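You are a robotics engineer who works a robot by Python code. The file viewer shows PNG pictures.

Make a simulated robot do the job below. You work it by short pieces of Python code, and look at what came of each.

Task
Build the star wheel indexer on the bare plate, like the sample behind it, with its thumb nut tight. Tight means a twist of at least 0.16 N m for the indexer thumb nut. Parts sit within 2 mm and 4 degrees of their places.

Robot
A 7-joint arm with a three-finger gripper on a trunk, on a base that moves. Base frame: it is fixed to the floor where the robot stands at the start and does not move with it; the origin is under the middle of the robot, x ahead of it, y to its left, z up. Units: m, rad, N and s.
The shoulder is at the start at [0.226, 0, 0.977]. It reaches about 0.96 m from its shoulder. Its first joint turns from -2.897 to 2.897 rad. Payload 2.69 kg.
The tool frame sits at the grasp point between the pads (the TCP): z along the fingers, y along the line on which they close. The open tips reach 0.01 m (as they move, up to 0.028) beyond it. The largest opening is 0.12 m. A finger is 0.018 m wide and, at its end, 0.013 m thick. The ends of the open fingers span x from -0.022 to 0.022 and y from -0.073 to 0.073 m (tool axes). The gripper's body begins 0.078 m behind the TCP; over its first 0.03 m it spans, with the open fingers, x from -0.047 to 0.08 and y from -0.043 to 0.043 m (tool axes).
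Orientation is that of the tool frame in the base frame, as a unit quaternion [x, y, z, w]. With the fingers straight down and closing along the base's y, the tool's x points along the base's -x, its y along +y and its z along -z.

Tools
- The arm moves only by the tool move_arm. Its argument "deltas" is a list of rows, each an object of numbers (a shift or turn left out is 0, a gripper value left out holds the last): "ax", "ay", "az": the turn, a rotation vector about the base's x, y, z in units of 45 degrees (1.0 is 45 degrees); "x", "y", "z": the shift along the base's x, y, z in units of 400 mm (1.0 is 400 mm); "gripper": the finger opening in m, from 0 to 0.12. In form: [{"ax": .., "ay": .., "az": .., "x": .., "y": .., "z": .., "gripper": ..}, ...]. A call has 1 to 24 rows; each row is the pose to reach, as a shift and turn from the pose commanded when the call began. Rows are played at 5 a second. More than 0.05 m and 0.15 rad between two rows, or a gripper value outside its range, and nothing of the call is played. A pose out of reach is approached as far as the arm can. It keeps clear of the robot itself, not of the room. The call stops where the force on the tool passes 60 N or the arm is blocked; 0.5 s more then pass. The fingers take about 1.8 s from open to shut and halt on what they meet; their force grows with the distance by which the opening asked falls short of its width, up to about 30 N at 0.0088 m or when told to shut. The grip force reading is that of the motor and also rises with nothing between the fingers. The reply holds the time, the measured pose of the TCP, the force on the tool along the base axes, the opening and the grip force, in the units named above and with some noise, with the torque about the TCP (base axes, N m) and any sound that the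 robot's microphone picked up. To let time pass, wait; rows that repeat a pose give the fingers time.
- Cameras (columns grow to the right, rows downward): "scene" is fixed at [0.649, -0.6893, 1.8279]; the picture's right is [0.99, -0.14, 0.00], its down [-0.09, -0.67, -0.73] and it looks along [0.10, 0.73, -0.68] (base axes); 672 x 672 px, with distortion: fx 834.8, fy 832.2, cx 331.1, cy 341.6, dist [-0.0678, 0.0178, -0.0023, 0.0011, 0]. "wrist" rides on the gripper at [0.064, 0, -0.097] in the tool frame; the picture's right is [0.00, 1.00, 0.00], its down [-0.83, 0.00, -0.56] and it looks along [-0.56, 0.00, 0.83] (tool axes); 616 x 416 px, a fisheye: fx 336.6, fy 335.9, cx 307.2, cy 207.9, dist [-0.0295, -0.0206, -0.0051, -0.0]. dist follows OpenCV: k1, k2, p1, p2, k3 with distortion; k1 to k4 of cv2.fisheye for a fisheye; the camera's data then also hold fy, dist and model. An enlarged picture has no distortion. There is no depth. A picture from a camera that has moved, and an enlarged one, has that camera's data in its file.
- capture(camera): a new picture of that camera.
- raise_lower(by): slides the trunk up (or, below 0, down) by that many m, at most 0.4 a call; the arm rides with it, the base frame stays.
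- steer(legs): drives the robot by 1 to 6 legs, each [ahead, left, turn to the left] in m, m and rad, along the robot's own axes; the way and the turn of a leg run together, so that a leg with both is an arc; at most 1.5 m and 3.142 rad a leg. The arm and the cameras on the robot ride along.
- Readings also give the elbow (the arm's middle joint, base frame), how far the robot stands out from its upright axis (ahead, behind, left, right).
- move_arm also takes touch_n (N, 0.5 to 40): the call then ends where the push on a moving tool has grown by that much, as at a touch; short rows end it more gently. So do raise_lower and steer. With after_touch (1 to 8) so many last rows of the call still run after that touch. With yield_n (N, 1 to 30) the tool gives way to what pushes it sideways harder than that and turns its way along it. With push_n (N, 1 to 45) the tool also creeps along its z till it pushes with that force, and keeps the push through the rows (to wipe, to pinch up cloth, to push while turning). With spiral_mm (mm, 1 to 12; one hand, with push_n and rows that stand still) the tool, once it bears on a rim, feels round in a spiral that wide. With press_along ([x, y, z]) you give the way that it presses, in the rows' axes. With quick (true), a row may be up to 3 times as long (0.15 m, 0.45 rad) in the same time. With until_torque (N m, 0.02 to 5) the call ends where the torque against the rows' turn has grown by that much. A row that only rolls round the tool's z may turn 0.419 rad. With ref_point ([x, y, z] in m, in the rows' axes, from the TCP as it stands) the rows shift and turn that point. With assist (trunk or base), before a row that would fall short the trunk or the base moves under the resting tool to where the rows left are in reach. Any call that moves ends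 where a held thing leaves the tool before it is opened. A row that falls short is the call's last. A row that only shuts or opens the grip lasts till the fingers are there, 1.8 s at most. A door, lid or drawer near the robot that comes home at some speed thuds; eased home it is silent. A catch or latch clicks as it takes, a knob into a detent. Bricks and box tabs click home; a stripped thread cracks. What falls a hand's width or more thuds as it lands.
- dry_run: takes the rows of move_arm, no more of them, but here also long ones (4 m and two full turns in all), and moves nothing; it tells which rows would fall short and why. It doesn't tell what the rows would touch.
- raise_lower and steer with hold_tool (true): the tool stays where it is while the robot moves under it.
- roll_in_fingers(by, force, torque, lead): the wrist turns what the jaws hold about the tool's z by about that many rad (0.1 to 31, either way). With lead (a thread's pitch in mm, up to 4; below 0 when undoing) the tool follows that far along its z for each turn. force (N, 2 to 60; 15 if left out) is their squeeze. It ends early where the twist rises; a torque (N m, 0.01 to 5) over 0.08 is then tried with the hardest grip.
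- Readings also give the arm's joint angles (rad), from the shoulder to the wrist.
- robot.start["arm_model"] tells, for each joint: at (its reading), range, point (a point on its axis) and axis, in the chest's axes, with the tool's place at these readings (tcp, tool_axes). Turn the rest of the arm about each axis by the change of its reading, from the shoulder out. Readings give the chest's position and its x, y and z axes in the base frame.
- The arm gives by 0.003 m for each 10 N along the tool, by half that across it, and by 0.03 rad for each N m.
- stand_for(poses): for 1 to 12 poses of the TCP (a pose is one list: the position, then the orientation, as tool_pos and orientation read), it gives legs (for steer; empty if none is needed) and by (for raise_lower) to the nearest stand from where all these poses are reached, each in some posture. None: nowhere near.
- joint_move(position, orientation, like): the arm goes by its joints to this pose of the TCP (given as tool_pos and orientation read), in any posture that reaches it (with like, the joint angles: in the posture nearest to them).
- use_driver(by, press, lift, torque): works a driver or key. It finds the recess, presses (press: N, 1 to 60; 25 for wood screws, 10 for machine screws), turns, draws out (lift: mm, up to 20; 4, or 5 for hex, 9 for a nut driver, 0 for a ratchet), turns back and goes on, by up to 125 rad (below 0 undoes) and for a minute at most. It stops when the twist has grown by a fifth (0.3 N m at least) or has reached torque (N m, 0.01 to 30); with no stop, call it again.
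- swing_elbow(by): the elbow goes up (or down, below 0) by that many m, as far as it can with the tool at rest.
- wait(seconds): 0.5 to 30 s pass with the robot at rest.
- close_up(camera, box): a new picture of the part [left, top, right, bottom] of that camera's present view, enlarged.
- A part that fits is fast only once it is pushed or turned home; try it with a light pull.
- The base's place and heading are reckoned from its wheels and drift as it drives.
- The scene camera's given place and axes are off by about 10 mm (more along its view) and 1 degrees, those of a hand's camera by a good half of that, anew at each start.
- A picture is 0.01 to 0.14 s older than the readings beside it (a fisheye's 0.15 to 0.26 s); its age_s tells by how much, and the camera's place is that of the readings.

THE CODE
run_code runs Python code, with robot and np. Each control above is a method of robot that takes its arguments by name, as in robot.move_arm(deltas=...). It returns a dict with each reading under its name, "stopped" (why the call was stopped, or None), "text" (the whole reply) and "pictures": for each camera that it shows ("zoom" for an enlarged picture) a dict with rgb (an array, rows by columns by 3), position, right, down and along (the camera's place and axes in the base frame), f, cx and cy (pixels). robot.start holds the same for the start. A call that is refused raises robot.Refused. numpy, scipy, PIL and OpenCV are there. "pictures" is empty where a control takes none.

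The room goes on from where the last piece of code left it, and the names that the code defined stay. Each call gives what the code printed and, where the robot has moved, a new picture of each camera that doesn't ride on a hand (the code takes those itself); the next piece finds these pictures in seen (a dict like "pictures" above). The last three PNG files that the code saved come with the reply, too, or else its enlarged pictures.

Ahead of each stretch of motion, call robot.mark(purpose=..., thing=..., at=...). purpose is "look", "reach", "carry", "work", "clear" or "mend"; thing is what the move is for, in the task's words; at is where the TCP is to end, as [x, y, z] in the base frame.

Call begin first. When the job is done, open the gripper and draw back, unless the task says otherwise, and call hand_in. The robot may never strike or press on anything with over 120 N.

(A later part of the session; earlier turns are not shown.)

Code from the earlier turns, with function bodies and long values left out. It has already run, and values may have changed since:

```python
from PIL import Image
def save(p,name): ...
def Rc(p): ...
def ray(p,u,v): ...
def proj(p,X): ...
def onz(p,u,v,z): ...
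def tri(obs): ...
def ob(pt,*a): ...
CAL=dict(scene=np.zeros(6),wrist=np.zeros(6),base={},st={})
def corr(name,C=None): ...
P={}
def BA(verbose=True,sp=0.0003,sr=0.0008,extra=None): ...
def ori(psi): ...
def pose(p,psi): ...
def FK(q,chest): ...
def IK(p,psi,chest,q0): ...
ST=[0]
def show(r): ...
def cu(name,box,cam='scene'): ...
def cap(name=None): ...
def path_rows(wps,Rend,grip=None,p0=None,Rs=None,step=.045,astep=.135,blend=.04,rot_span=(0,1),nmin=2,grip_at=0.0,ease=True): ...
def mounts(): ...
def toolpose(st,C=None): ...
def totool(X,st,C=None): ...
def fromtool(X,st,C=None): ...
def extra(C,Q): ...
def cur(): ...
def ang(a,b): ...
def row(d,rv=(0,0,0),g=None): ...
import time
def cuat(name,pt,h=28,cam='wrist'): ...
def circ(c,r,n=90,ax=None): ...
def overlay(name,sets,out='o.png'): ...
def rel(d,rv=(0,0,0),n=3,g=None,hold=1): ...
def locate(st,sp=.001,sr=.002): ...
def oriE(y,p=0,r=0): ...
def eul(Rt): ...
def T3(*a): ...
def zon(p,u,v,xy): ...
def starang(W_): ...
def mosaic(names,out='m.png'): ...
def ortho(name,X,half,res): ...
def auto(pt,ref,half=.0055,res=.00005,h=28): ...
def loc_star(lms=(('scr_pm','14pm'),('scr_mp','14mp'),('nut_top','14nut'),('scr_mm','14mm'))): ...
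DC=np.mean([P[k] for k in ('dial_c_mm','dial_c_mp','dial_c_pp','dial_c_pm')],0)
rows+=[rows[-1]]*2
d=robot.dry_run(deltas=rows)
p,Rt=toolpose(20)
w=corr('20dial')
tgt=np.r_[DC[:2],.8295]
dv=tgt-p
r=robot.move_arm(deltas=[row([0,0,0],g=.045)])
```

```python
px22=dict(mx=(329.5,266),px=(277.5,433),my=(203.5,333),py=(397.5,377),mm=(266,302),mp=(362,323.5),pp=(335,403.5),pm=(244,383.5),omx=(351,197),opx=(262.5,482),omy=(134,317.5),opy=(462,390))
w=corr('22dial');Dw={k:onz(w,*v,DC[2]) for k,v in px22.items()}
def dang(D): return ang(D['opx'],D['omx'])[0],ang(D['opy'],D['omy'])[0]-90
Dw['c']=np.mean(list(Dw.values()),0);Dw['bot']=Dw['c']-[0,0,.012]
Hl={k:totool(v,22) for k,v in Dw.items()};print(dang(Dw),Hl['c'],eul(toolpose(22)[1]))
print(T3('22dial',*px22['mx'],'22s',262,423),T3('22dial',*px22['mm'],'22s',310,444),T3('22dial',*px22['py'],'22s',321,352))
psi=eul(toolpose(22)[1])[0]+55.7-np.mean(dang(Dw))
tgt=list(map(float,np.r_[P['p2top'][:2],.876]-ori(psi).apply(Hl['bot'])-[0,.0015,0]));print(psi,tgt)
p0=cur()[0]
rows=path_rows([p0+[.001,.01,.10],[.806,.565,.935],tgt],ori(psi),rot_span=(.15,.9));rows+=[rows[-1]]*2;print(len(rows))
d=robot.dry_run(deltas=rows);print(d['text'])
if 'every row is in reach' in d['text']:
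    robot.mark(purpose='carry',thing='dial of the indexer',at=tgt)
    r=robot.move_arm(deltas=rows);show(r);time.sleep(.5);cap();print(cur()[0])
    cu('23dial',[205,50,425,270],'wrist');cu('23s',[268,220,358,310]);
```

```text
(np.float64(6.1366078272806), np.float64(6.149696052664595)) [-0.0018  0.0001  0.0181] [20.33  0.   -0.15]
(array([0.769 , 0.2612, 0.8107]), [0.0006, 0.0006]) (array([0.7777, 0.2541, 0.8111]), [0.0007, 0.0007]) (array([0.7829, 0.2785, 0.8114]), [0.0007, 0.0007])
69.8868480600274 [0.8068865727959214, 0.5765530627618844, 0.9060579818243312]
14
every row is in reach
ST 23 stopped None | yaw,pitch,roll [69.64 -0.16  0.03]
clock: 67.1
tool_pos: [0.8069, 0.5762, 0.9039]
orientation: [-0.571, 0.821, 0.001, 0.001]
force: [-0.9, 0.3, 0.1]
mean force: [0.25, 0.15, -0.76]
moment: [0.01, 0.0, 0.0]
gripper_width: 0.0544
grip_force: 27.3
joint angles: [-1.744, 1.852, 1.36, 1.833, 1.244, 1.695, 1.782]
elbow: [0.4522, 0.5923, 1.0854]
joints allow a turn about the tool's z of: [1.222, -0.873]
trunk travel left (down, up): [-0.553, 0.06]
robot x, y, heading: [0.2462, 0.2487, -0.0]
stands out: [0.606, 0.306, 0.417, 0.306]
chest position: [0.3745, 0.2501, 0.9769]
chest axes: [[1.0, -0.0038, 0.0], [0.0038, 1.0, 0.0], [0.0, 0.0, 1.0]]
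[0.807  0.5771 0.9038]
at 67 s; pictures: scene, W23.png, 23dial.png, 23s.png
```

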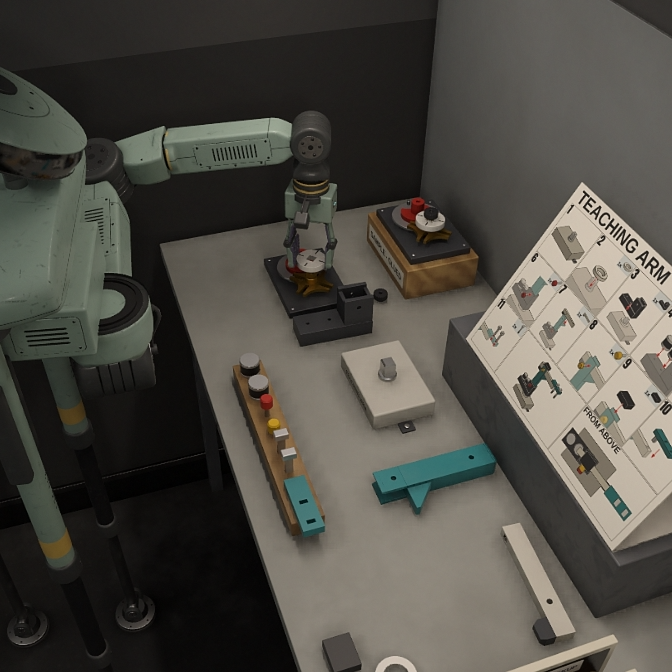

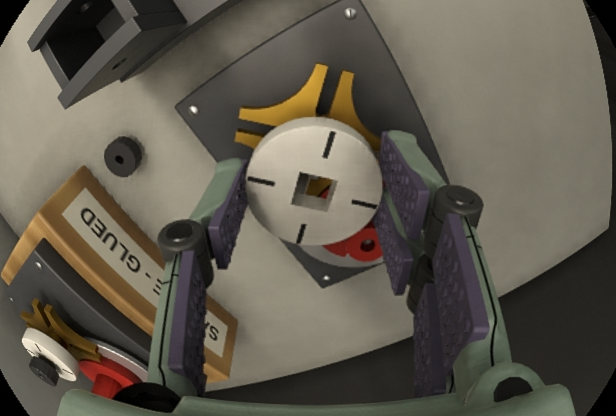

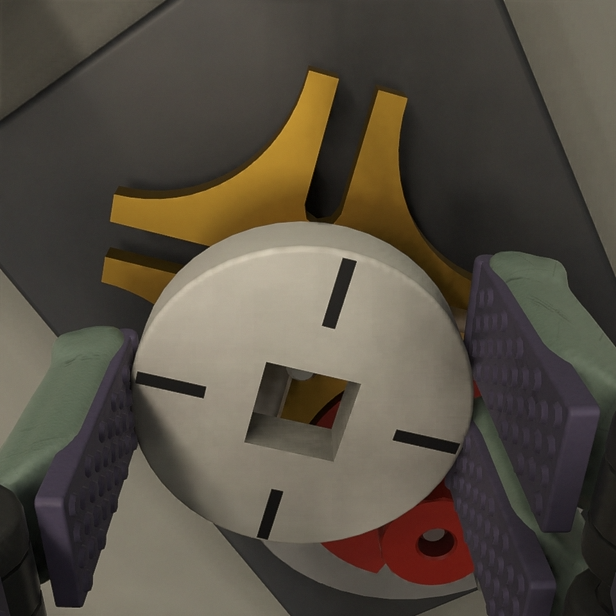

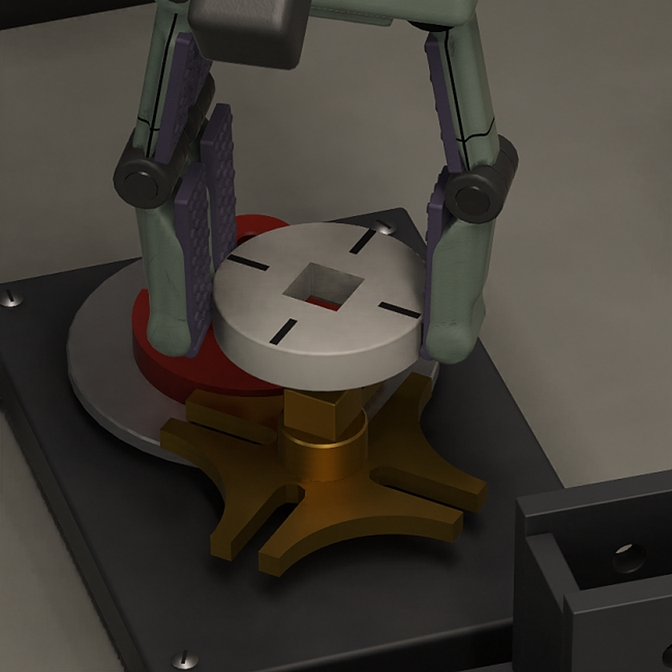

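```python
LM=(('scr_pm','14pm'),('scr_pp','7pp'),('nut_top','14nut'),('scr_mm','14mm'))
loc_star(LM)
D={k:fromtool(v,23) for k,v in Hl.items()};print('dial',D['c'],D['bot'],dang(D),eul(toolpose(23)[1]))
w=corr('23dial');zs_=P['p2base'][2]+.006
sp_={12:(307,71),13:(339,78),14:(377,90),15:(408,98),11:(114,194),10:(110,221),9:(105,256),8:(101,281)}
SW={k:onz(w,*v,zs_) for k,v in sp_.items()}
def fitstar(SW):
    ks=list(SW);A=np.array([P['st%d'%k][:2]-P['star_top'][:2] for k in ks]);B=np.array([SW[k][:2] for k in ks]);a=A-A.mean(0);b=B-B.mean(0)
    th=np.arctan2((a[:,0]*b[:,1]-a[:,1]*b[:,0]).sum(),(a*b).sum());Rm=np.array([[np.cos(th),-np.sin(th)],[np.sin(th),np.cos(th)]])
    return B.mean(0)-Rm@A.mean(0),np.degrees(th)+10.4,np.abs(a@Rm.T-b).max()
print('star',fitstar(SW),P['p2base'])
for k,wp,sp2 in (('mx',(328.5,327),(292,319)),('px',(277.5,490),(354.5,252)),('my',(205,392.5),(380,306)),('py',(395,435.5),(267,267)),('mm',(266,362),(338,311)),('mp',(361,383.5),(282,293)),('pp',(335,461),(310,262)),('pm',(245,441),(365,279))):
    print(k,T3('23dial',*wp,'23s',*sp2),D[k],proj(w,D[k]))
```

```text
23scr_pm pred [325.8 322.8]
  found 327.7 319.1 score 1.0
23scr_pp pred [305.  296.9]
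  found 306.8 294.7 score 0.88
23nut_top pred [337.2 324.9]
  found 340.9 321.6 score 1.0
23scr_mm pred [290.6 214.5]
  found 291.2 214.2 score 0.97
st 23 [-0.      0.0002  0.0004 -0.0008 -0.0009  0.0001] res [ 0.5  0.7 -0.8 -0.1 -0.1  0.1  0.1 -0.6 -0.   0.2  0.4 -0.3 -0.3  0. ]
dial [0.8076 0.5789 0.8861] [0.8075 0.579  0.8741] (np.float64(55.4735310692611), np.float64(55.4867321090633)) [69.67 -0.08  0.05]
star (array([0.8073, 0.5798]), np.float64(55.18902339385401), np.float64(0.00030759546734494825)) [0.8074 0.5797 0.8251]
mx (array([0.7983, 0.5657, 0.886 ]), [0.0002, 0.0002]) [0.7985 0.5657 0.8861] [[328.4428 327.1547]]
px (array([0.817 , 0.5926, 0.8855]), [0.0002, 0.0002]) [0.8167 0.5921 0.8861] [[277.6555 490.2551]]
my (array([0.821 , 0.5705, 0.8846]), [0.0002, 0.0002]) [0.8208 0.5698 0.886 ] [[205.383  392.5903]]
py (array([0.7944, 0.5883, 0.886 ]), [0.0, 0.0]) [0.7944 0.5882 0.8861] [[394.8552 435.5628]]
mm (array([0.8099, 0.5683, 0.8854]), [0.0001, 0.0001]) [0.8096 0.5681 0.886 ] [[266.4245 362.3141]]
mp (array([0.7968, 0.5769, 0.886 ]), [0.0001, 0.0001]) [0.7968 0.5768 0.8861] [[360.184  383.3121]]
pp (array([0.8055, 0.5904, 0.885 ]), [0.0, 0.0]) [0.8056 0.5897 0.8861] [[333.8137 461.444 ]]
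pm (array([0.8184, 0.5811, 0.8853]), [0.0, 0.0]) [0.8183 0.5808 0.8861] [[244.9376 441.911 ]]
at 67 s; pictures: 23scr_pp.png, 23nut_top.png, 23scr_mm.png
```

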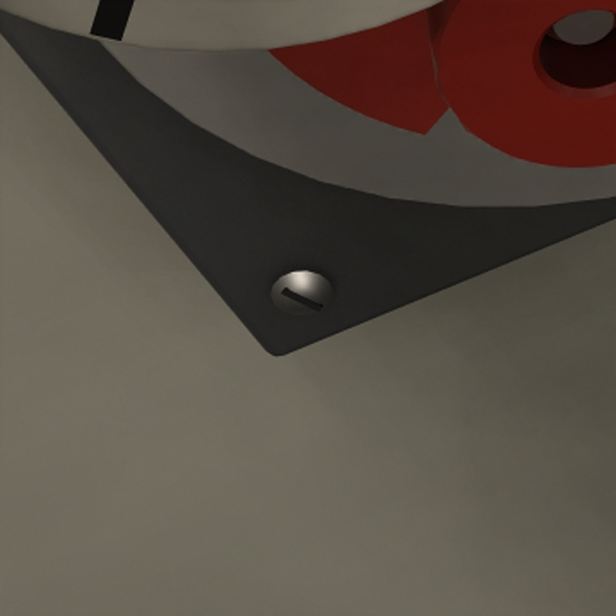

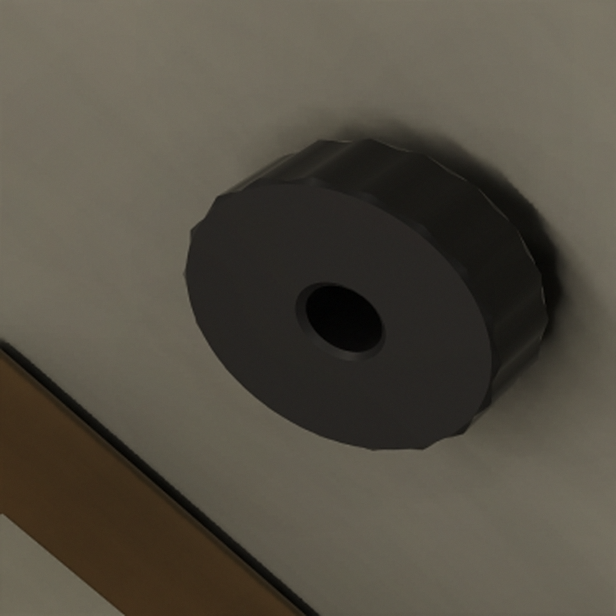

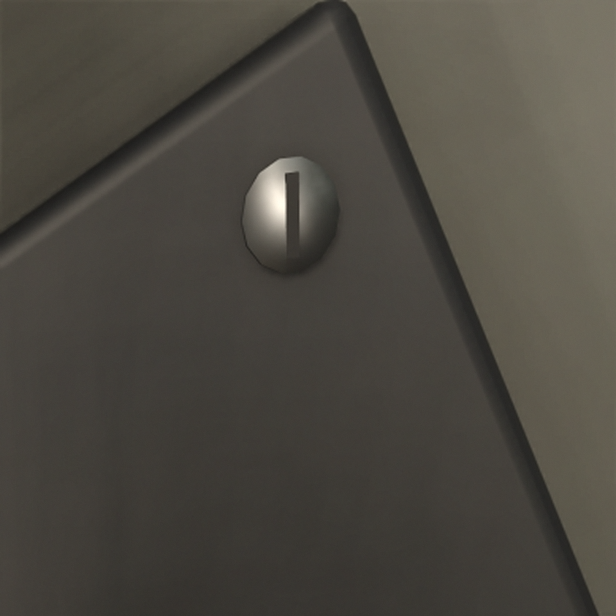

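```python
robot.mark(purpose='carry',thing='dial of the indexer',at=[.8068,.578,.887])
r=robot.move_arm(deltas=rel([-.0002,.0006,-.0168],[0,0,np.radians(-.2)],n=3,hold=2));show(r);time.sleep(.5);cap()
LM=(('scr_pm','23scr_pm'),('scr_pp','23scr_pp'),('nut_top','23nut_top'),('scr_mm','23scr_mm'))
loc_star(LM)
D={k:fromtool(v,ST[0]) for k,v in Hl.items()};print('dial',D['c'],D['bot'],dang(D),eul(toolpose(ST[0])[1]))
cu('24dial',[205,50,425,270],'wrist');cu('24s',[268,220,358,310]);
```

```text
ST 24 stopped None | yaw,pitch,roll [69.64 -0.07  0.09]
clock: 68.2
tool_pos: [0.8065, 0.5776, 0.887]
orientation: [-0.571, 0.821, 0.001, 0.0]
force: [-0.2, -1.6, -0.8]
mean force: [-0.18, 0.26, -0.38]
moment: [0.01, -0.01, 0.02]
gripper_width: 0.0544
grip_force: 27.1
joint angles: [-1.745, 1.833, 1.382, 1.852, 1.267, 1.676, 1.775]
elbow: [0.4493, 0.599, 1.0765]
joints allow a turn about the tool's z of: [1.222, -1.222]
trunk travel left (down, up): [-0.553, 0.06]
robot x, y, heading: [0.2462, 0.2487, -0.0]
stands out: [0.606, 0.306, 0.417, 0.306]
chest position: [0.3745, 0.2501, 0.9769]
chest axes: [[1.0, -0.0038, 0.0], [0.0038, 1.0, 0.0], [0.0, 0.0, 1.0]]
24scr_pm pred [325.4 325.9]
  found 319.9 312.0 score 1.0
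24scr_pp pred [306.5 301.7]
  found 304.7 291.1 score 1.0
24nut_top pred [338.8 325.3]
  found 335.5 313.5 score 0.99
24scr_mm pred [291.2 231.6]
  found 287.1 217.5 score 1.0
st 24 [-0.0001  0.0006  0.0004  0.0015 -0.0009  0.0001] res [ 0.8  0.4 -0.9  0.1 -0.1  0.3 -0.  -0.6 -0.1  0.6  0.4  0.5 -0.3  0. ]
dial [0.8073 0.5784 0.87  ] [0.8072 0.5784 0.858 ] (np.float64(55.428994498711), np.float64(55.44191804496293)) [69.63 -0.02  0.1 ]
at 68 s; pictures: scene, 24scr_mm.png, 24dial.png, 24s.png
```

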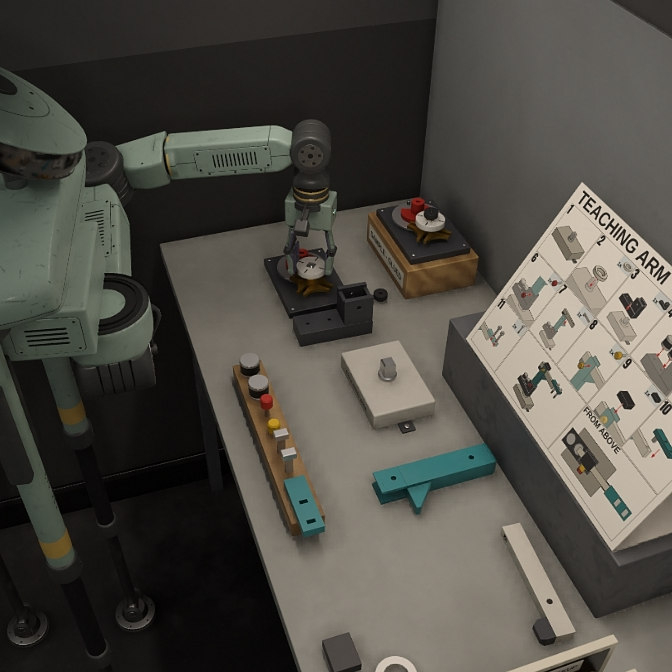

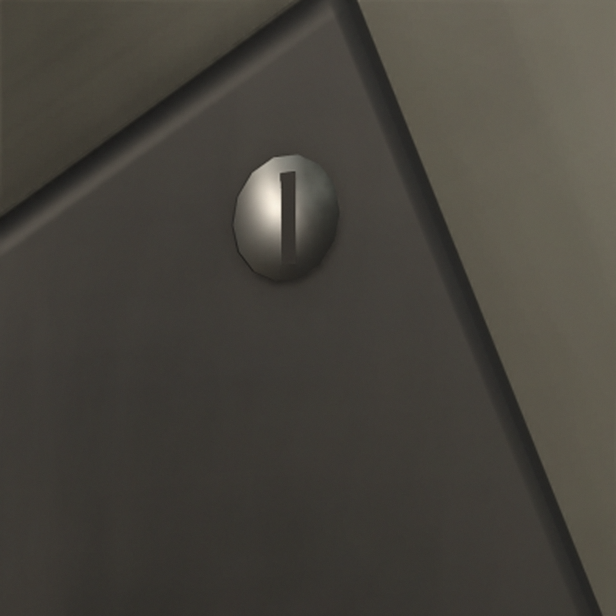

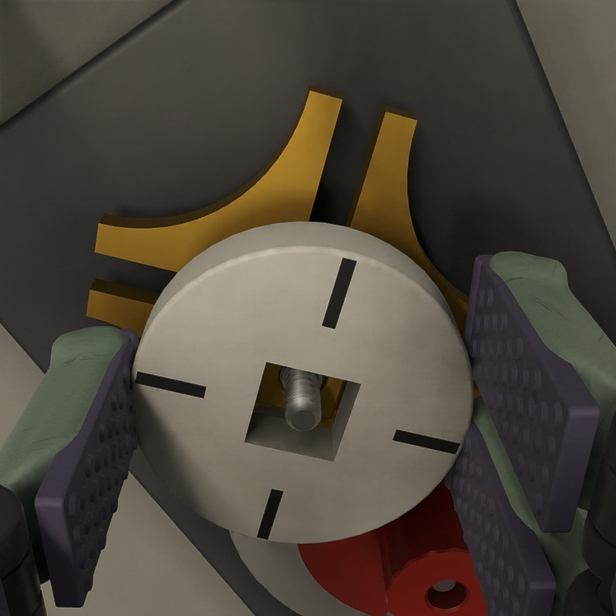

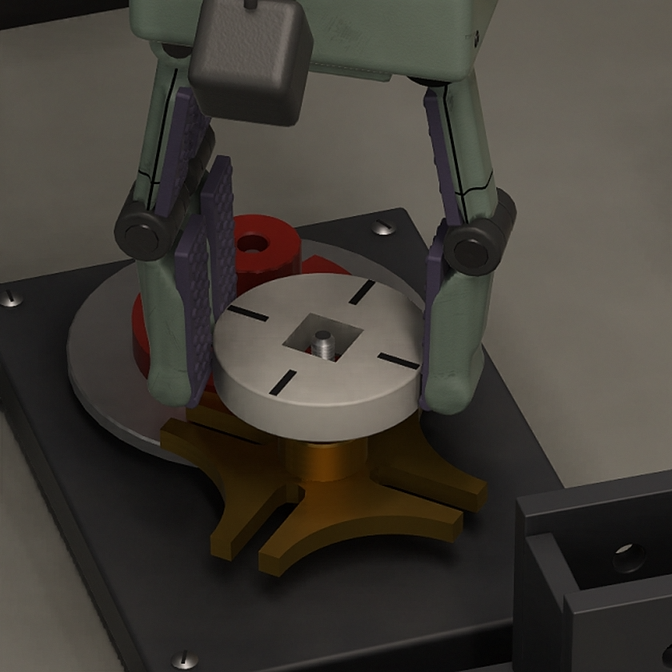

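```python
robot.mark(purpose='carry',thing='dial of the indexer',at=[.8068,.5785,.872])
rows=[row([.0001,.0010,-z]) for z in (.0005,.002,.0035,.005,.008,.011,.0135,.015,.0165)]
r=robot.move_arm(deltas=rows,touch_n=9);show(r);time.sleep(.5);cap();loc_star(LM)
D={k:fromtool(v,ST[0]) for k,v in Hl.items()};print('dial',D['c'],D['bot'],dang(D),eul(toolpose(ST[0])[1]))
cu('25dial',[205,50,425,270],'wrist');cu('25s',[268,220,358,310]);
```

```text
ST 25 stopped None | yaw,pitch,roll [69.64 -0.13  0.19]
clock: 70.2
tool_pos: [0.8077, 0.5771, 0.8725]
orientation: [-0.571, 0.821, 0.002, 0.0]
force: [-2.4, 2.9, 4.3]
moment: [0.06, 0.05, 0.01]
gripper_width: 0.0544
grip_force: 26.6
joint angles: [-1.745, 1.813, 1.407, 1.864, 1.293, 1.656, 1.77]
elbow: [0.4472, 0.5965, 1.0653]
joints allow a turn about the tool's z of: [1.222, -1.396]
trunk travel left (down, up): [-0.553, 0.06]
robot x, y, heading: [0.2462, 0.2488, -0.0]
stands out: [0.607, 0.306, 0.418, 0.306]
chest position: [0.3743, 0.2503, 0.977]
chest axes: [[1.0, -0.0037, 0.0003], [0.0037, 1.0, -0.0001], [-0.0003, 0.0001, 1.0]]
25scr_pm pred [329.1 327.7]
  found 335.7 308.5 score 0.99
25scr_pp pred [302.9 294.9]
  found 301.7 276.2 score 0.99
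25nut_top pred [338.8 317.8]
  found 350.6 298.7 score 0.99
25scr_mm pred [295.  219.5]
  found 290.3 210.2 score 1.0
st 25 [-0.0003  0.0005  0.0018 -0.0002 -0.0026  0.0006] res [ 0.5  0.5 -0.9 -0.1 -0.1  0.5  0.2 -0.6 -0.3  0.5  1.8 -0.1 -0.9  0.2]
dial [0.8076 0.5793 0.8557] [0.8076 0.5793 0.8437] (np.float64(55.45877136420014), np.float64(55.47237463899276)) [69.66 -0.17  0.11]
at 70 s; pictures: scene, 25scr_mm.png, 25dial.png, 25s.png
```

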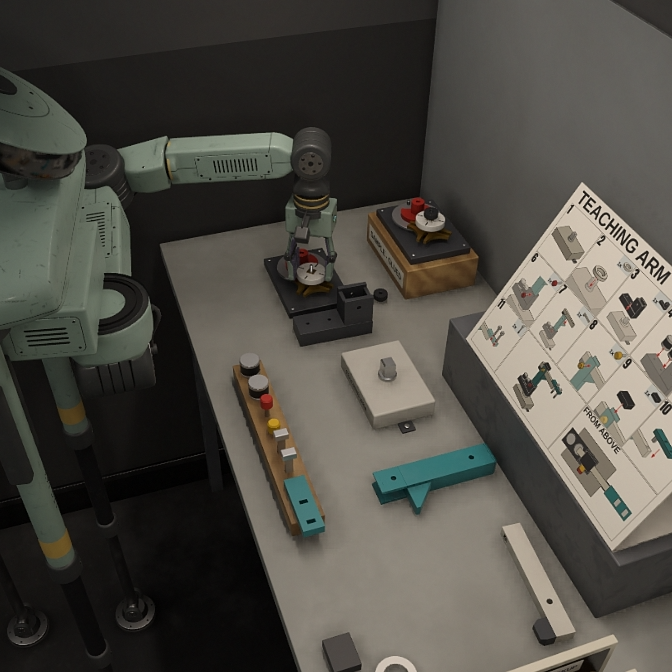

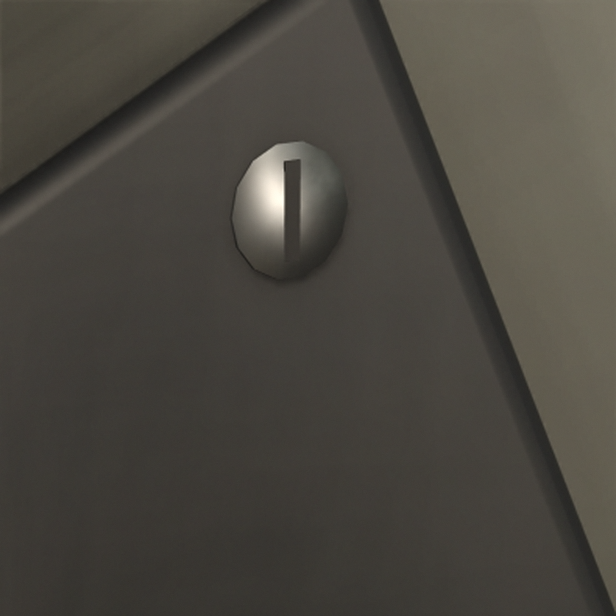

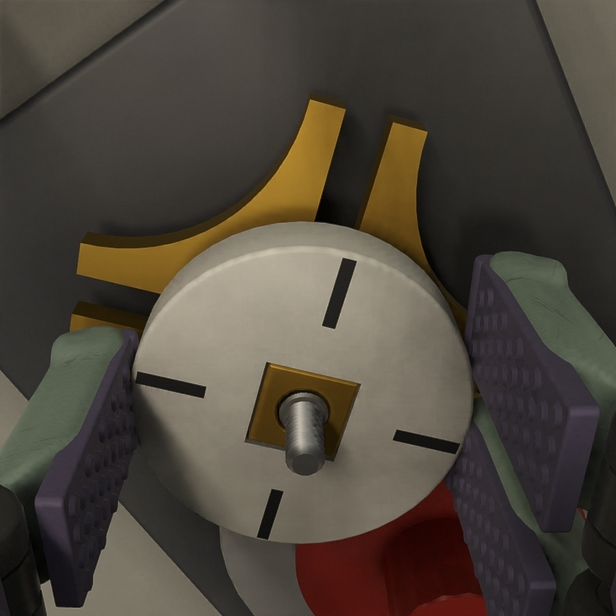

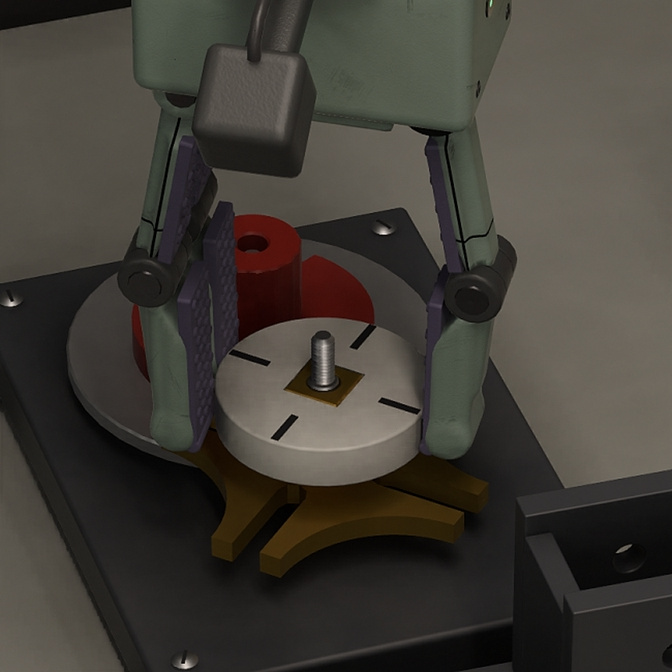

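```python
cu('25thread',[292,182,338,228],'wrist')
robot.mark(purpose='clear',thing='dial of the indexer',at=[.807,.578,.908])
r=robot.move_arm(deltas=[row([0,0,0],g=.065),row([0,0,.013],g=.065),row([0,0,.037],g=.065)]);show(r)
tgt=[float(P['nut_top'][0])-.001,float(P['nut_top'][1]),.865]
rows=path_rows([[.825,.574,.925],[.934,.548,.925],tgt],ori(14),grip=.045,rot_span=(0,.75),blend=.03);rows+=[rows[-1]]*2;print(len(rows))
d=robot.dry_run(deltas=rows);print(d['text'])
if 'every row is in reach' in d['text']:
    robot.mark(purpose='reach',thing='indexer thumb nut',at=tgt)
    r=robot.move_arm(deltas=rows);show(r);time.sleep(.5);cap();print(cur()[0])
    cuat('27nut','nut_top',60);cu('27s',[268,230,348,310]);
```

```text
ST 26 stopped None | yaw,pitch,roll [69.64 -0.16  0.03]
clock: 72.1
tool_pos: [0.8068, 0.5761, 0.9082]
orientation: [-0.571, 0.821, 0.001, 0.001]
force: [-0.5, -0.3, 0.3]
moment: [-0.02, 0.01, -0.04]
gripper_width: 0.0648
grip_force: 0.0
joint angles: [-1.742, 1.855, 1.349, 1.827, 1.237, 1.705, 1.782]
elbow: [0.4503, 0.594, 1.0877]
joints allow a turn about the tool's z of: [1.222, -0.873]
trunk travel left (down, up): [-0.553, 0.06]
robot x, y, heading: [0.2462, 0.2487, -0.0]
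stands out: [0.61, 0.306, 0.416, 0.306]
chest position: [0.3745, 0.2502, 0.9769]
chest axes: [[1.0, -0.0038, -0.0001], [0.0038, 1.0, -0.0001], [0.0001, 0.0001, 1.0]]
14
every row is in reach
ST 27 stopped None | yaw,pitch,roll [13.89  0.26 -0.2 ]
clock: 75.0
tool_pos: [0.9359, 0.5479, 0.866]
orientation: [-0.121, 0.993, -0.002, -0.002]
force: [-0.9, -0.7, 0.6]
mean force: [-0.49, 0.26, -0.43]
moment: [0.01, 0.04, 0.0]
gripper_width: 0.0448
grip_force: 0.2
joint angles: [-1.365, 1.74, 1.426, 1.548, 1.401, 1.719, 2.688]
elbow: [0.5786, 0.5872, 1.0441]
joints allow a turn about the tool's z of: [0.175, -4.014]
trunk travel left (down, up): [-0.553, 0.06]
robot x, y, heading: [0.2462, 0.2487, -0.0]
stands out: [0.737, 0.306, 0.402, 0.306]
chest position: [0.3745, 0.2501, 0.9769]
chest axes: [[1.0, -0.0038, 0.0], [0.0038, 1.0, 0.0], [0.0, 0.0, 1.0]]
[0.9362 0.5472 0.8648]
27nut pred [306.5 318.6]
at 75 s; pictures: scene, W27.png, 27nut.png, 27s.png
```

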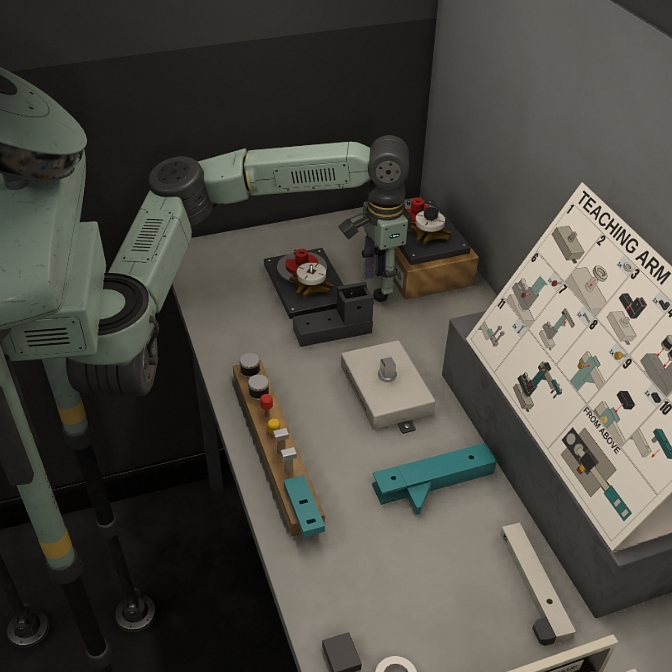

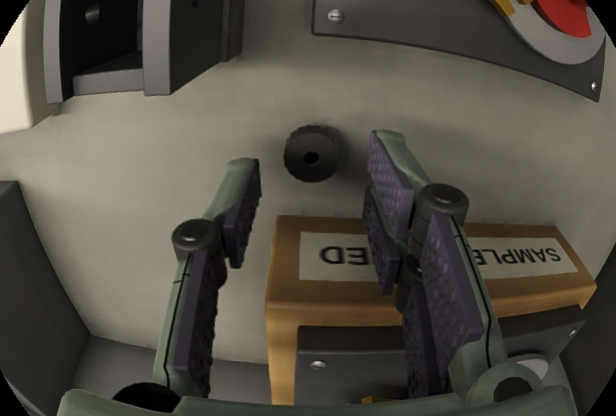

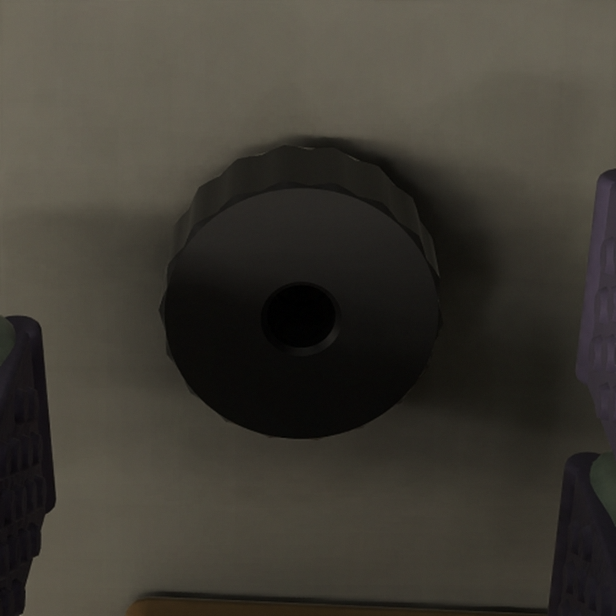

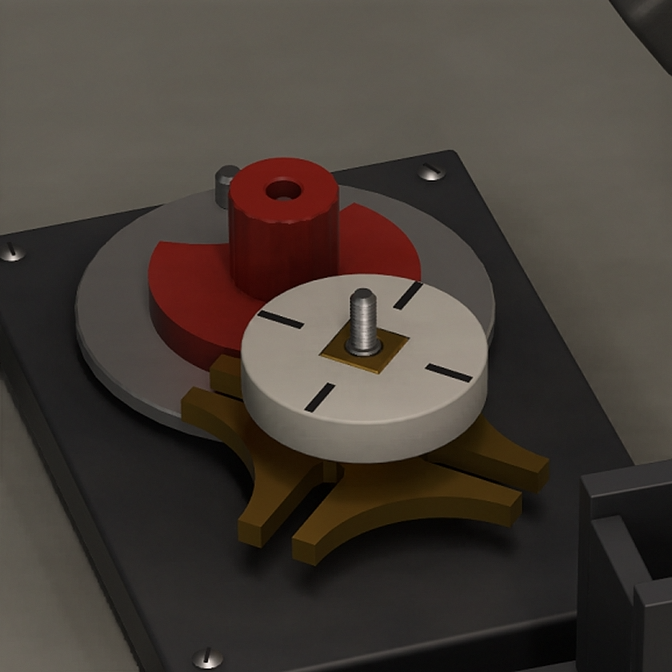

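View /workdir/runs/start0/25thread.png

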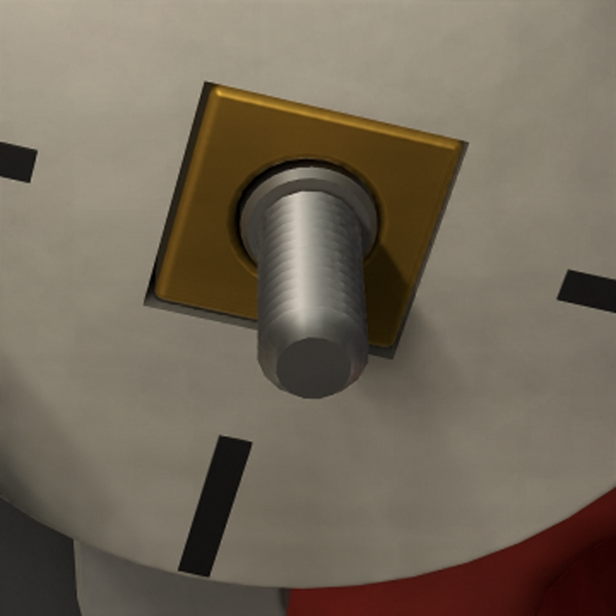

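```python
ob('nut_top','27nut',301,318.5);auto('scr_pm','14pm',h=35);locate(27,sr=.002);p,Rt=toolpose(27);print(totool(P['nut_top'],27),p,eul(Rt))
tgt=np.r_[P['nut_top'][:2],.8332];dv=tgt-p
robot.mark(purpose='reach',thing='indexer thumb nut',at=list(map(float,tgt)))
r=robot.move_arm(deltas=rel(dv,(ori(13.9)*Rt.inv()).as_rotvec()*.4,n=4,hold=2));show(r);time.sleep(.5);cap();print(cur()[0])
cu('28nut',[245,115,385,255],'wrist');cu('28s',[350,255,410,315]);print(proj(corr('28nut'),P['nut_top']),totool(P['nut_top'],28))
```

```text
27scr_pm pred [295.2 241.7]
  found 277.0 244.5 score 0.75
st 27 [-0.0003  0.0008  0.0004  0.0004  0.0003 -0.0023] res [-1.2 -0.1  0.7  0.1 -0.3  0.8  0.4  0.2  0.1 -1.1]
[-0.0015 -0.0008  0.0498] [0.9359 0.5478 0.8651] [13.72  0.18 -0.07]
ST 28 stopped None | yaw,pitch,roll [13.89  0.26 -0.2 ]
clock: 76.3
tool_pos: [0.9388, 0.5472, 0.8328]
orientation: [-0.121, 0.993, -0.002, -0.002]
force: [0.0, 0.1, 0.2]
mean force: [0.4, 0.22, 0.01]
moment: [0.01, -0.01, -0.04]
gripper_width: 0.0448
grip_force: 0.0
joint angles: [-1.365, 1.698, 1.466, 1.566, 1.44, 1.677, 2.681]
elbow: [0.5826, 0.5908, 1.0267]
joints allow a turn about the tool's z of: [0.175, -5.236]
trunk travel left (down, up): [-0.553, 0.06]
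robot x, y, heading: [0.2462, 0.2487, -0.0]
stands out: [0.739, 0.306, 0.403, 0.306]
chest position: [0.3745, 0.2501, 0.9769]
chest axes: [[1.0, -0.0038, 0.0], [0.0038, 1.0, 0.0], [0.0, 0.0, 1.0]]
[0.9378 0.5478 0.8325]
[[298.7389 333.226 ]] [ 0.0005 -0.0003  0.0172]
at 76 s; pictures: scene, W28.png, 28nut.png, 28s.png
```

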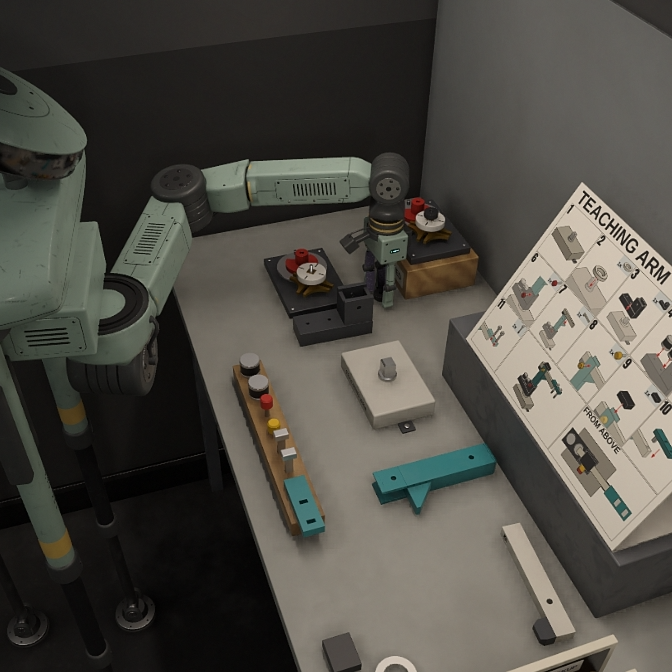

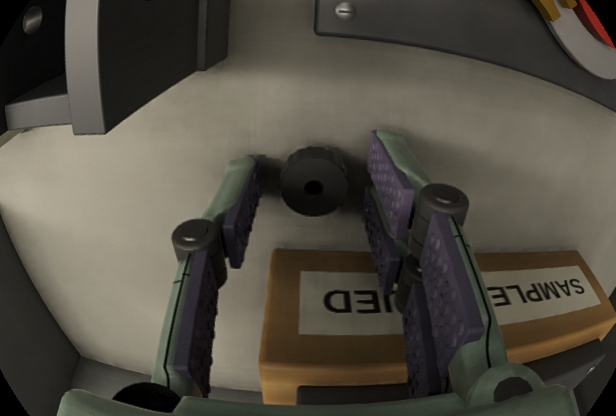

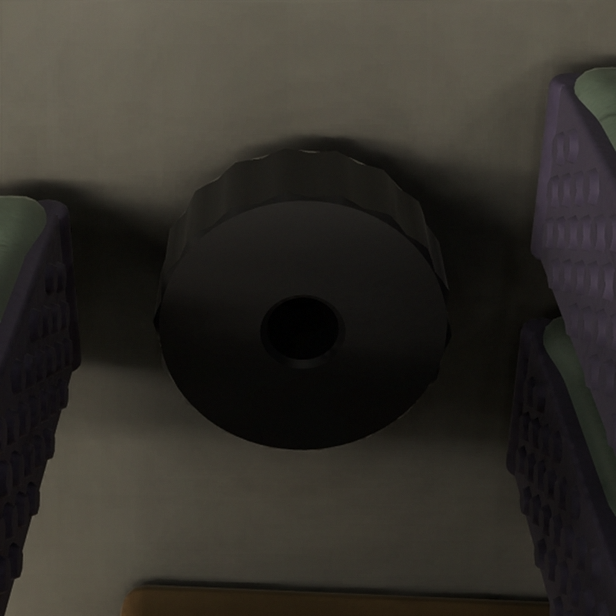

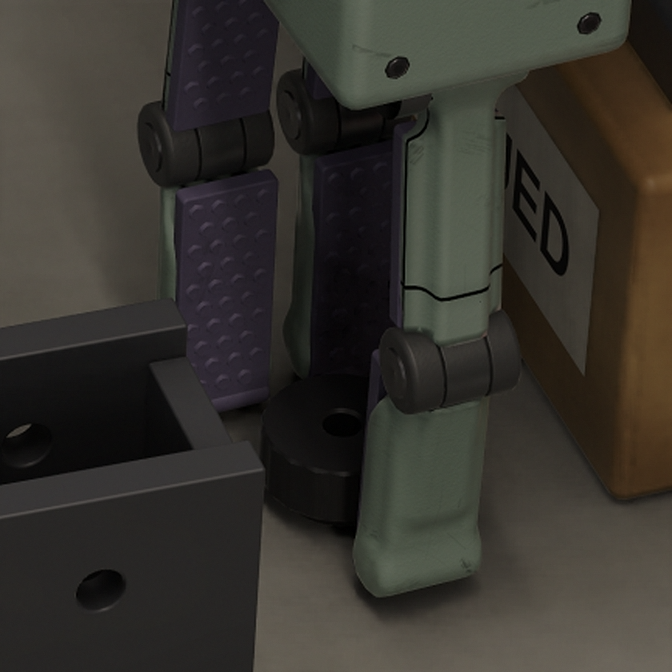

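```python
ob('nut_top','28nut',302.5,331);auto('scr_pm','27scr_pm',h=35);locate(28,sr=.002);print(totool(P['nut_top'],28),eul(toolpose(28)[1]))
r=robot.move_arm(deltas=[row([0,0,0],g=.018)]);show(r);time.sleep(.5);cap();print(cur()[0])
cu('29nut',[245,115,385,255],'wrist');cu('29s',[350,255,410,315])
p0=cur()[0];tgt=[.8078,.5798,.911]
rows=path_rows([p0+[-.002,0,.10],[.812,.579,.935],tgt],ori(170),rot_span=(.17,1),astep=.148,blend=.025,ease=False);rows+=[rows[-1]]*min(2,24-len(rows));print(len(rows))
d=robot.dry_run(deltas=rows);print(d['text'])
```

```text
28scr_pm pred [299.9 220.2]
  found 297.1 211.6 score 0.99
st 28 [ 0.0002  0.0001  0.0001 -0.      0.0002 -0.0031] res [-1.6 -0.3  0.7  0.1  0.2  0.1  0.1 -0.   0.1 -1.6]
[ 0.0008 -0.0002  0.0172] [13.67  0.18  0.01]
ST 29 stopped None | yaw,pitch,roll [13.89  0.26 -0.2 ]
clock: 77.3
tool_pos: [0.9388, 0.5472, 0.8328]
orientation: [-0.121, 0.993, -0.002, -0.002]
force: [0.7, 0.3, 0.3]
mean force: [0.11, 0.24, -0.03]
moment: [0.01, 0.02, 0.01]
gripper_width: 0.0276
grip_force: 25.0
joint angles: [-1.365, 1.698, 1.466, 1.566, 1.44, 1.677, 2.681]
elbow: [0.5826, 0.5908, 1.0267]
joints allow a turn about the tool's z of: [0.175, -5.236]
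trunk travel left (down, up): [-0.553, 0.06]
robot x, y, heading: [0.2462, 0.2487, -0.0]
stands out: [0.739, 0.306, 0.403, 0.306]
chest position: [0.3745, 0.2501, 0.9769]
chest axes: [[1.0, -0.0038, 0.0], [0.0038, 1.0, 0.0], [0.0, 0.0, 1.0]]
[0.9379 0.5478 0.8325]
24
every row is in reach
at 77 s; pictures: scene, W29.png, 29nut.png, 29s.png
```

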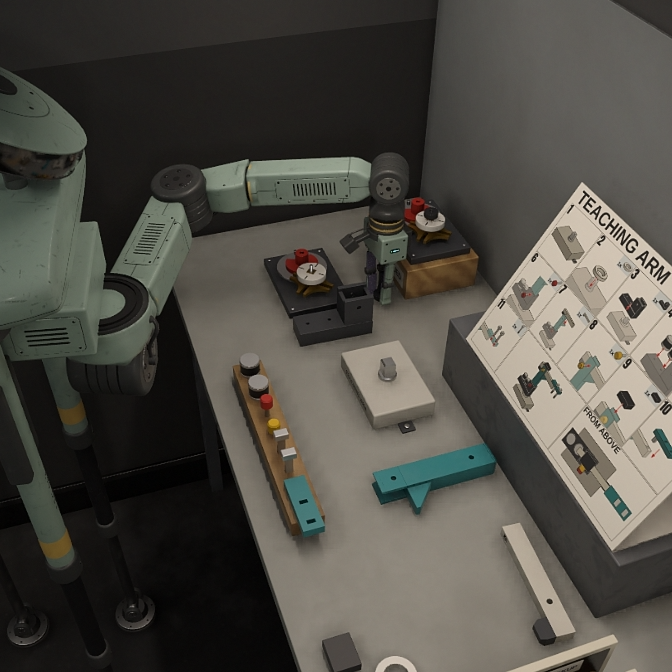

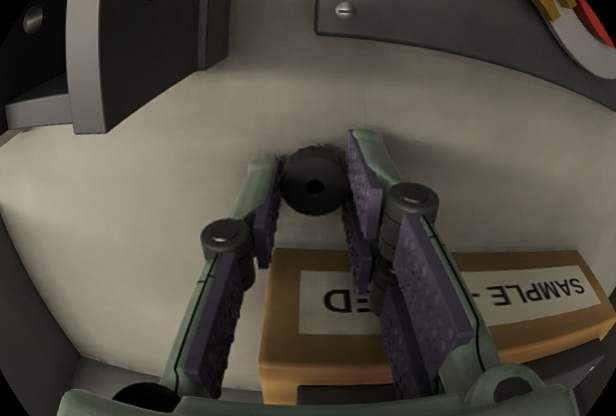

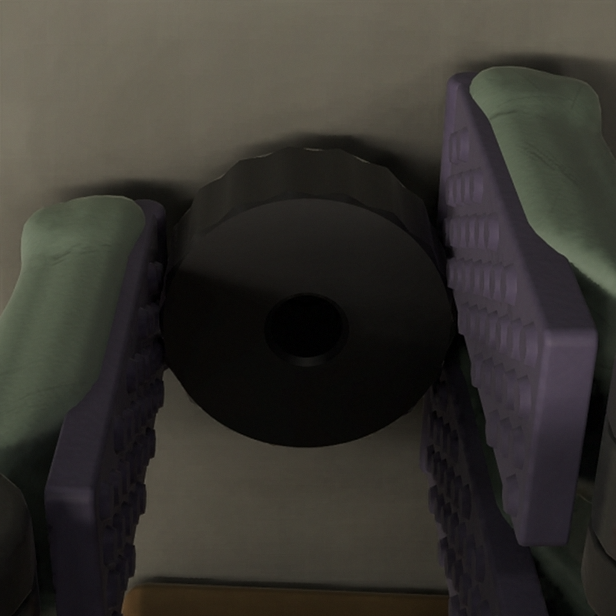

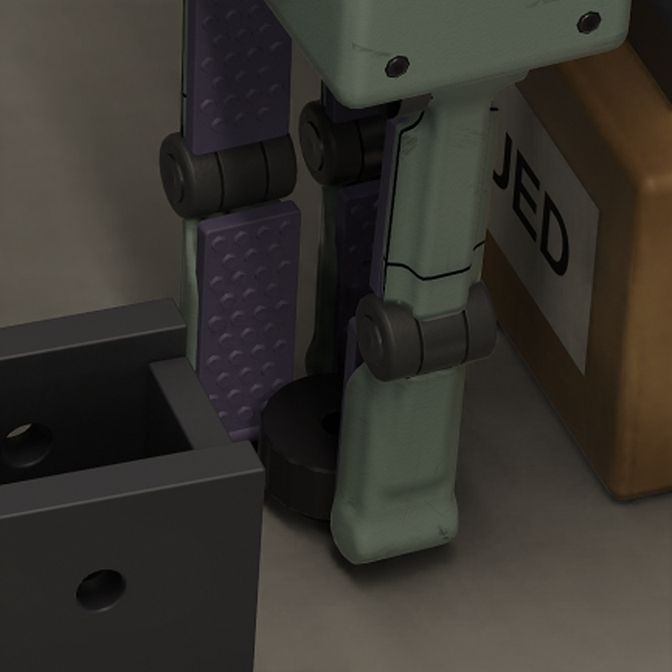

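```python
CAL['st'][29]=CAL['st'][28];nt=onz(corr('29nut'),306.5,329,P['nut_top'][2]);Hn=dict(top=totool(nt,29),bot=totool(nt-[0,0,.016],29));print(Hn)
robot.mark(purpose='carry',thing='indexer thumb nut',at=tgt)
r=robot.move_arm(deltas=rows);show(r);time.sleep(.6);cap();print(cur()[0])
cu('30nut',[245,85,385,225],'wrist');cu('30s',[275,222,350,297]);
```

```text
{'top': array([0.0009, 0.0004, 0.0172]), 'bot': array([0.0009, 0.0004, 0.0332])}
ST 30 stopped None | yaw,pitch,roll [170.02  -0.24  -0.09]
clock: 82.3
tool_pos: [0.807, 0.5796, 0.9112]
orientation: [0.996, -0.087, -0.002, -0.001]
force: [-1.0, -0.4, -0.1]
moment: [0.05, -0.02, 0.0]
gripper_width: 0.0276
grip_force: 25.0
joint angles: [-1.752, 1.927, 1.401, 1.815, 1.185, 1.644, 0.063]
elbow: [0.4479, 0.5847, 1.1079]
joints allow a turn about the tool's z of: [2.967, -0.175]
trunk travel left (down, up): [-0.553, 0.06]
robot x, y, heading: [0.2462, 0.2487, -0.0]
stands out: [0.646, 0.306, 0.413, 0.306]
chest position: [0.3744, 0.2501, 0.9773]
chest axes: [[1.0, -0.0038, 0.0001], [0.0038, 1.0, 0.0], [-0.0001, 0.0, 1.0]]
[0.8081 0.5779 0.911 ]
at 82 s; pictures: scene, W30.png, 30nut.png, 30s.png
```

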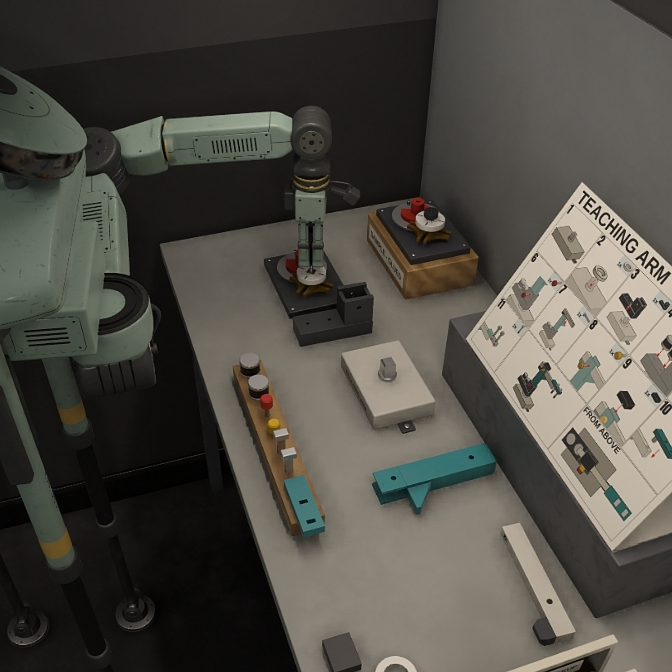

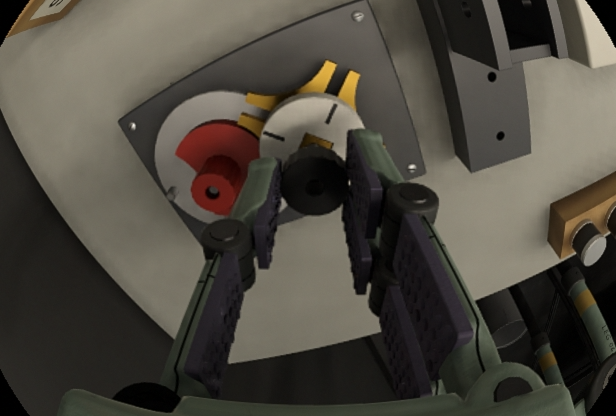

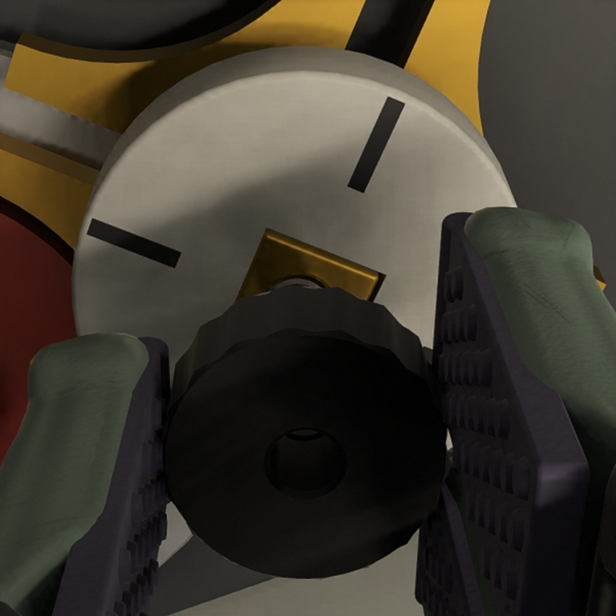

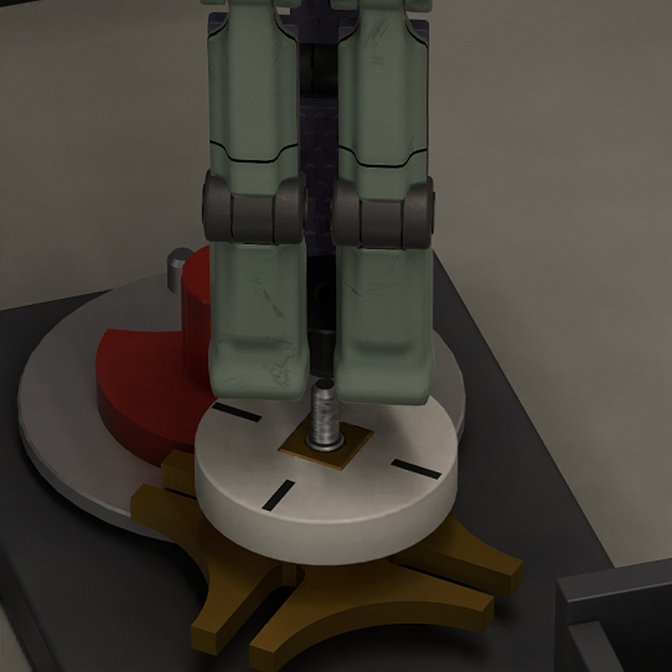

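```python
LM=(('scr_pm','14pm'),('scr_pp','7pp'),('tur_h1','7tur'),('scr_mm','7mm'))
loc_star(LM);N={k:fromtool(v,30) for k,v in Hn.items()};print(N,P['p2top']-N['bot'],toolpose(30)[0],eul(toolpose(30)[1]))
print('nut in hand',proj(corr('30nut'),N['top']))
w=corr('30nut');a,b=onz(w,266,228,.8553),onz(w,386,275,.8553);print(a,b,'dial centre',(a+b)/2+np.array([[0,-1,0],[1,0,0],[0,0,0]])@(a-b)/2)
cu('30drv',[145,85,285,225],'wrist')
overlay('30s',[circ(N['top'],.004,16),circ(N['top']-[0,0,.012],.0138),circ(N['top'],.0138),[P['p2top']]])
im=np.array(Image.open('o.png')).astype(float);Image.fromarray((255*(im/255)**.55).astype(np.uint8)).save('o.png')
```

```text
30scr_pm pred [300.1 263.5]
  found 268.3 225.1 score 0.57
30scr_pp pred [337.5 329. ]
  found 388.2 375.3 score 0.99
30tur_h1 pred [274.  325.9]
  found 297.5 271.3 score 0.99
30scr_mm pred [291.4 321.3]
  found 322.9 289.7 score 0.97
st 30 [ 0.0009  0.0014  0.0024 -0.0066  0.0014 -0.0338] res [ -0.4  -2.2  -0.3   1.7   0.6   0.6   0.9   1.4   2.4  -2.2   0.5 -11.3]
{'top': array([0.81  , 0.58  , 0.8963]), 'bot': array([0.8099, 0.5799, 0.8803])} [-0.0026 -0.0001 -0.0104] [0.8092 0.5808 0.9135] [168.11  -0.08   0.49]
nut in hand [[306.9111 462.5343]]
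[0.8184 0.5822 0.8553] [0.8097 0.5694 0.8553] dial centre [0.8077 0.5802 0.8553]
at 82 s; pictures: 30scr_mm.png, 30drv.png, o.png
```

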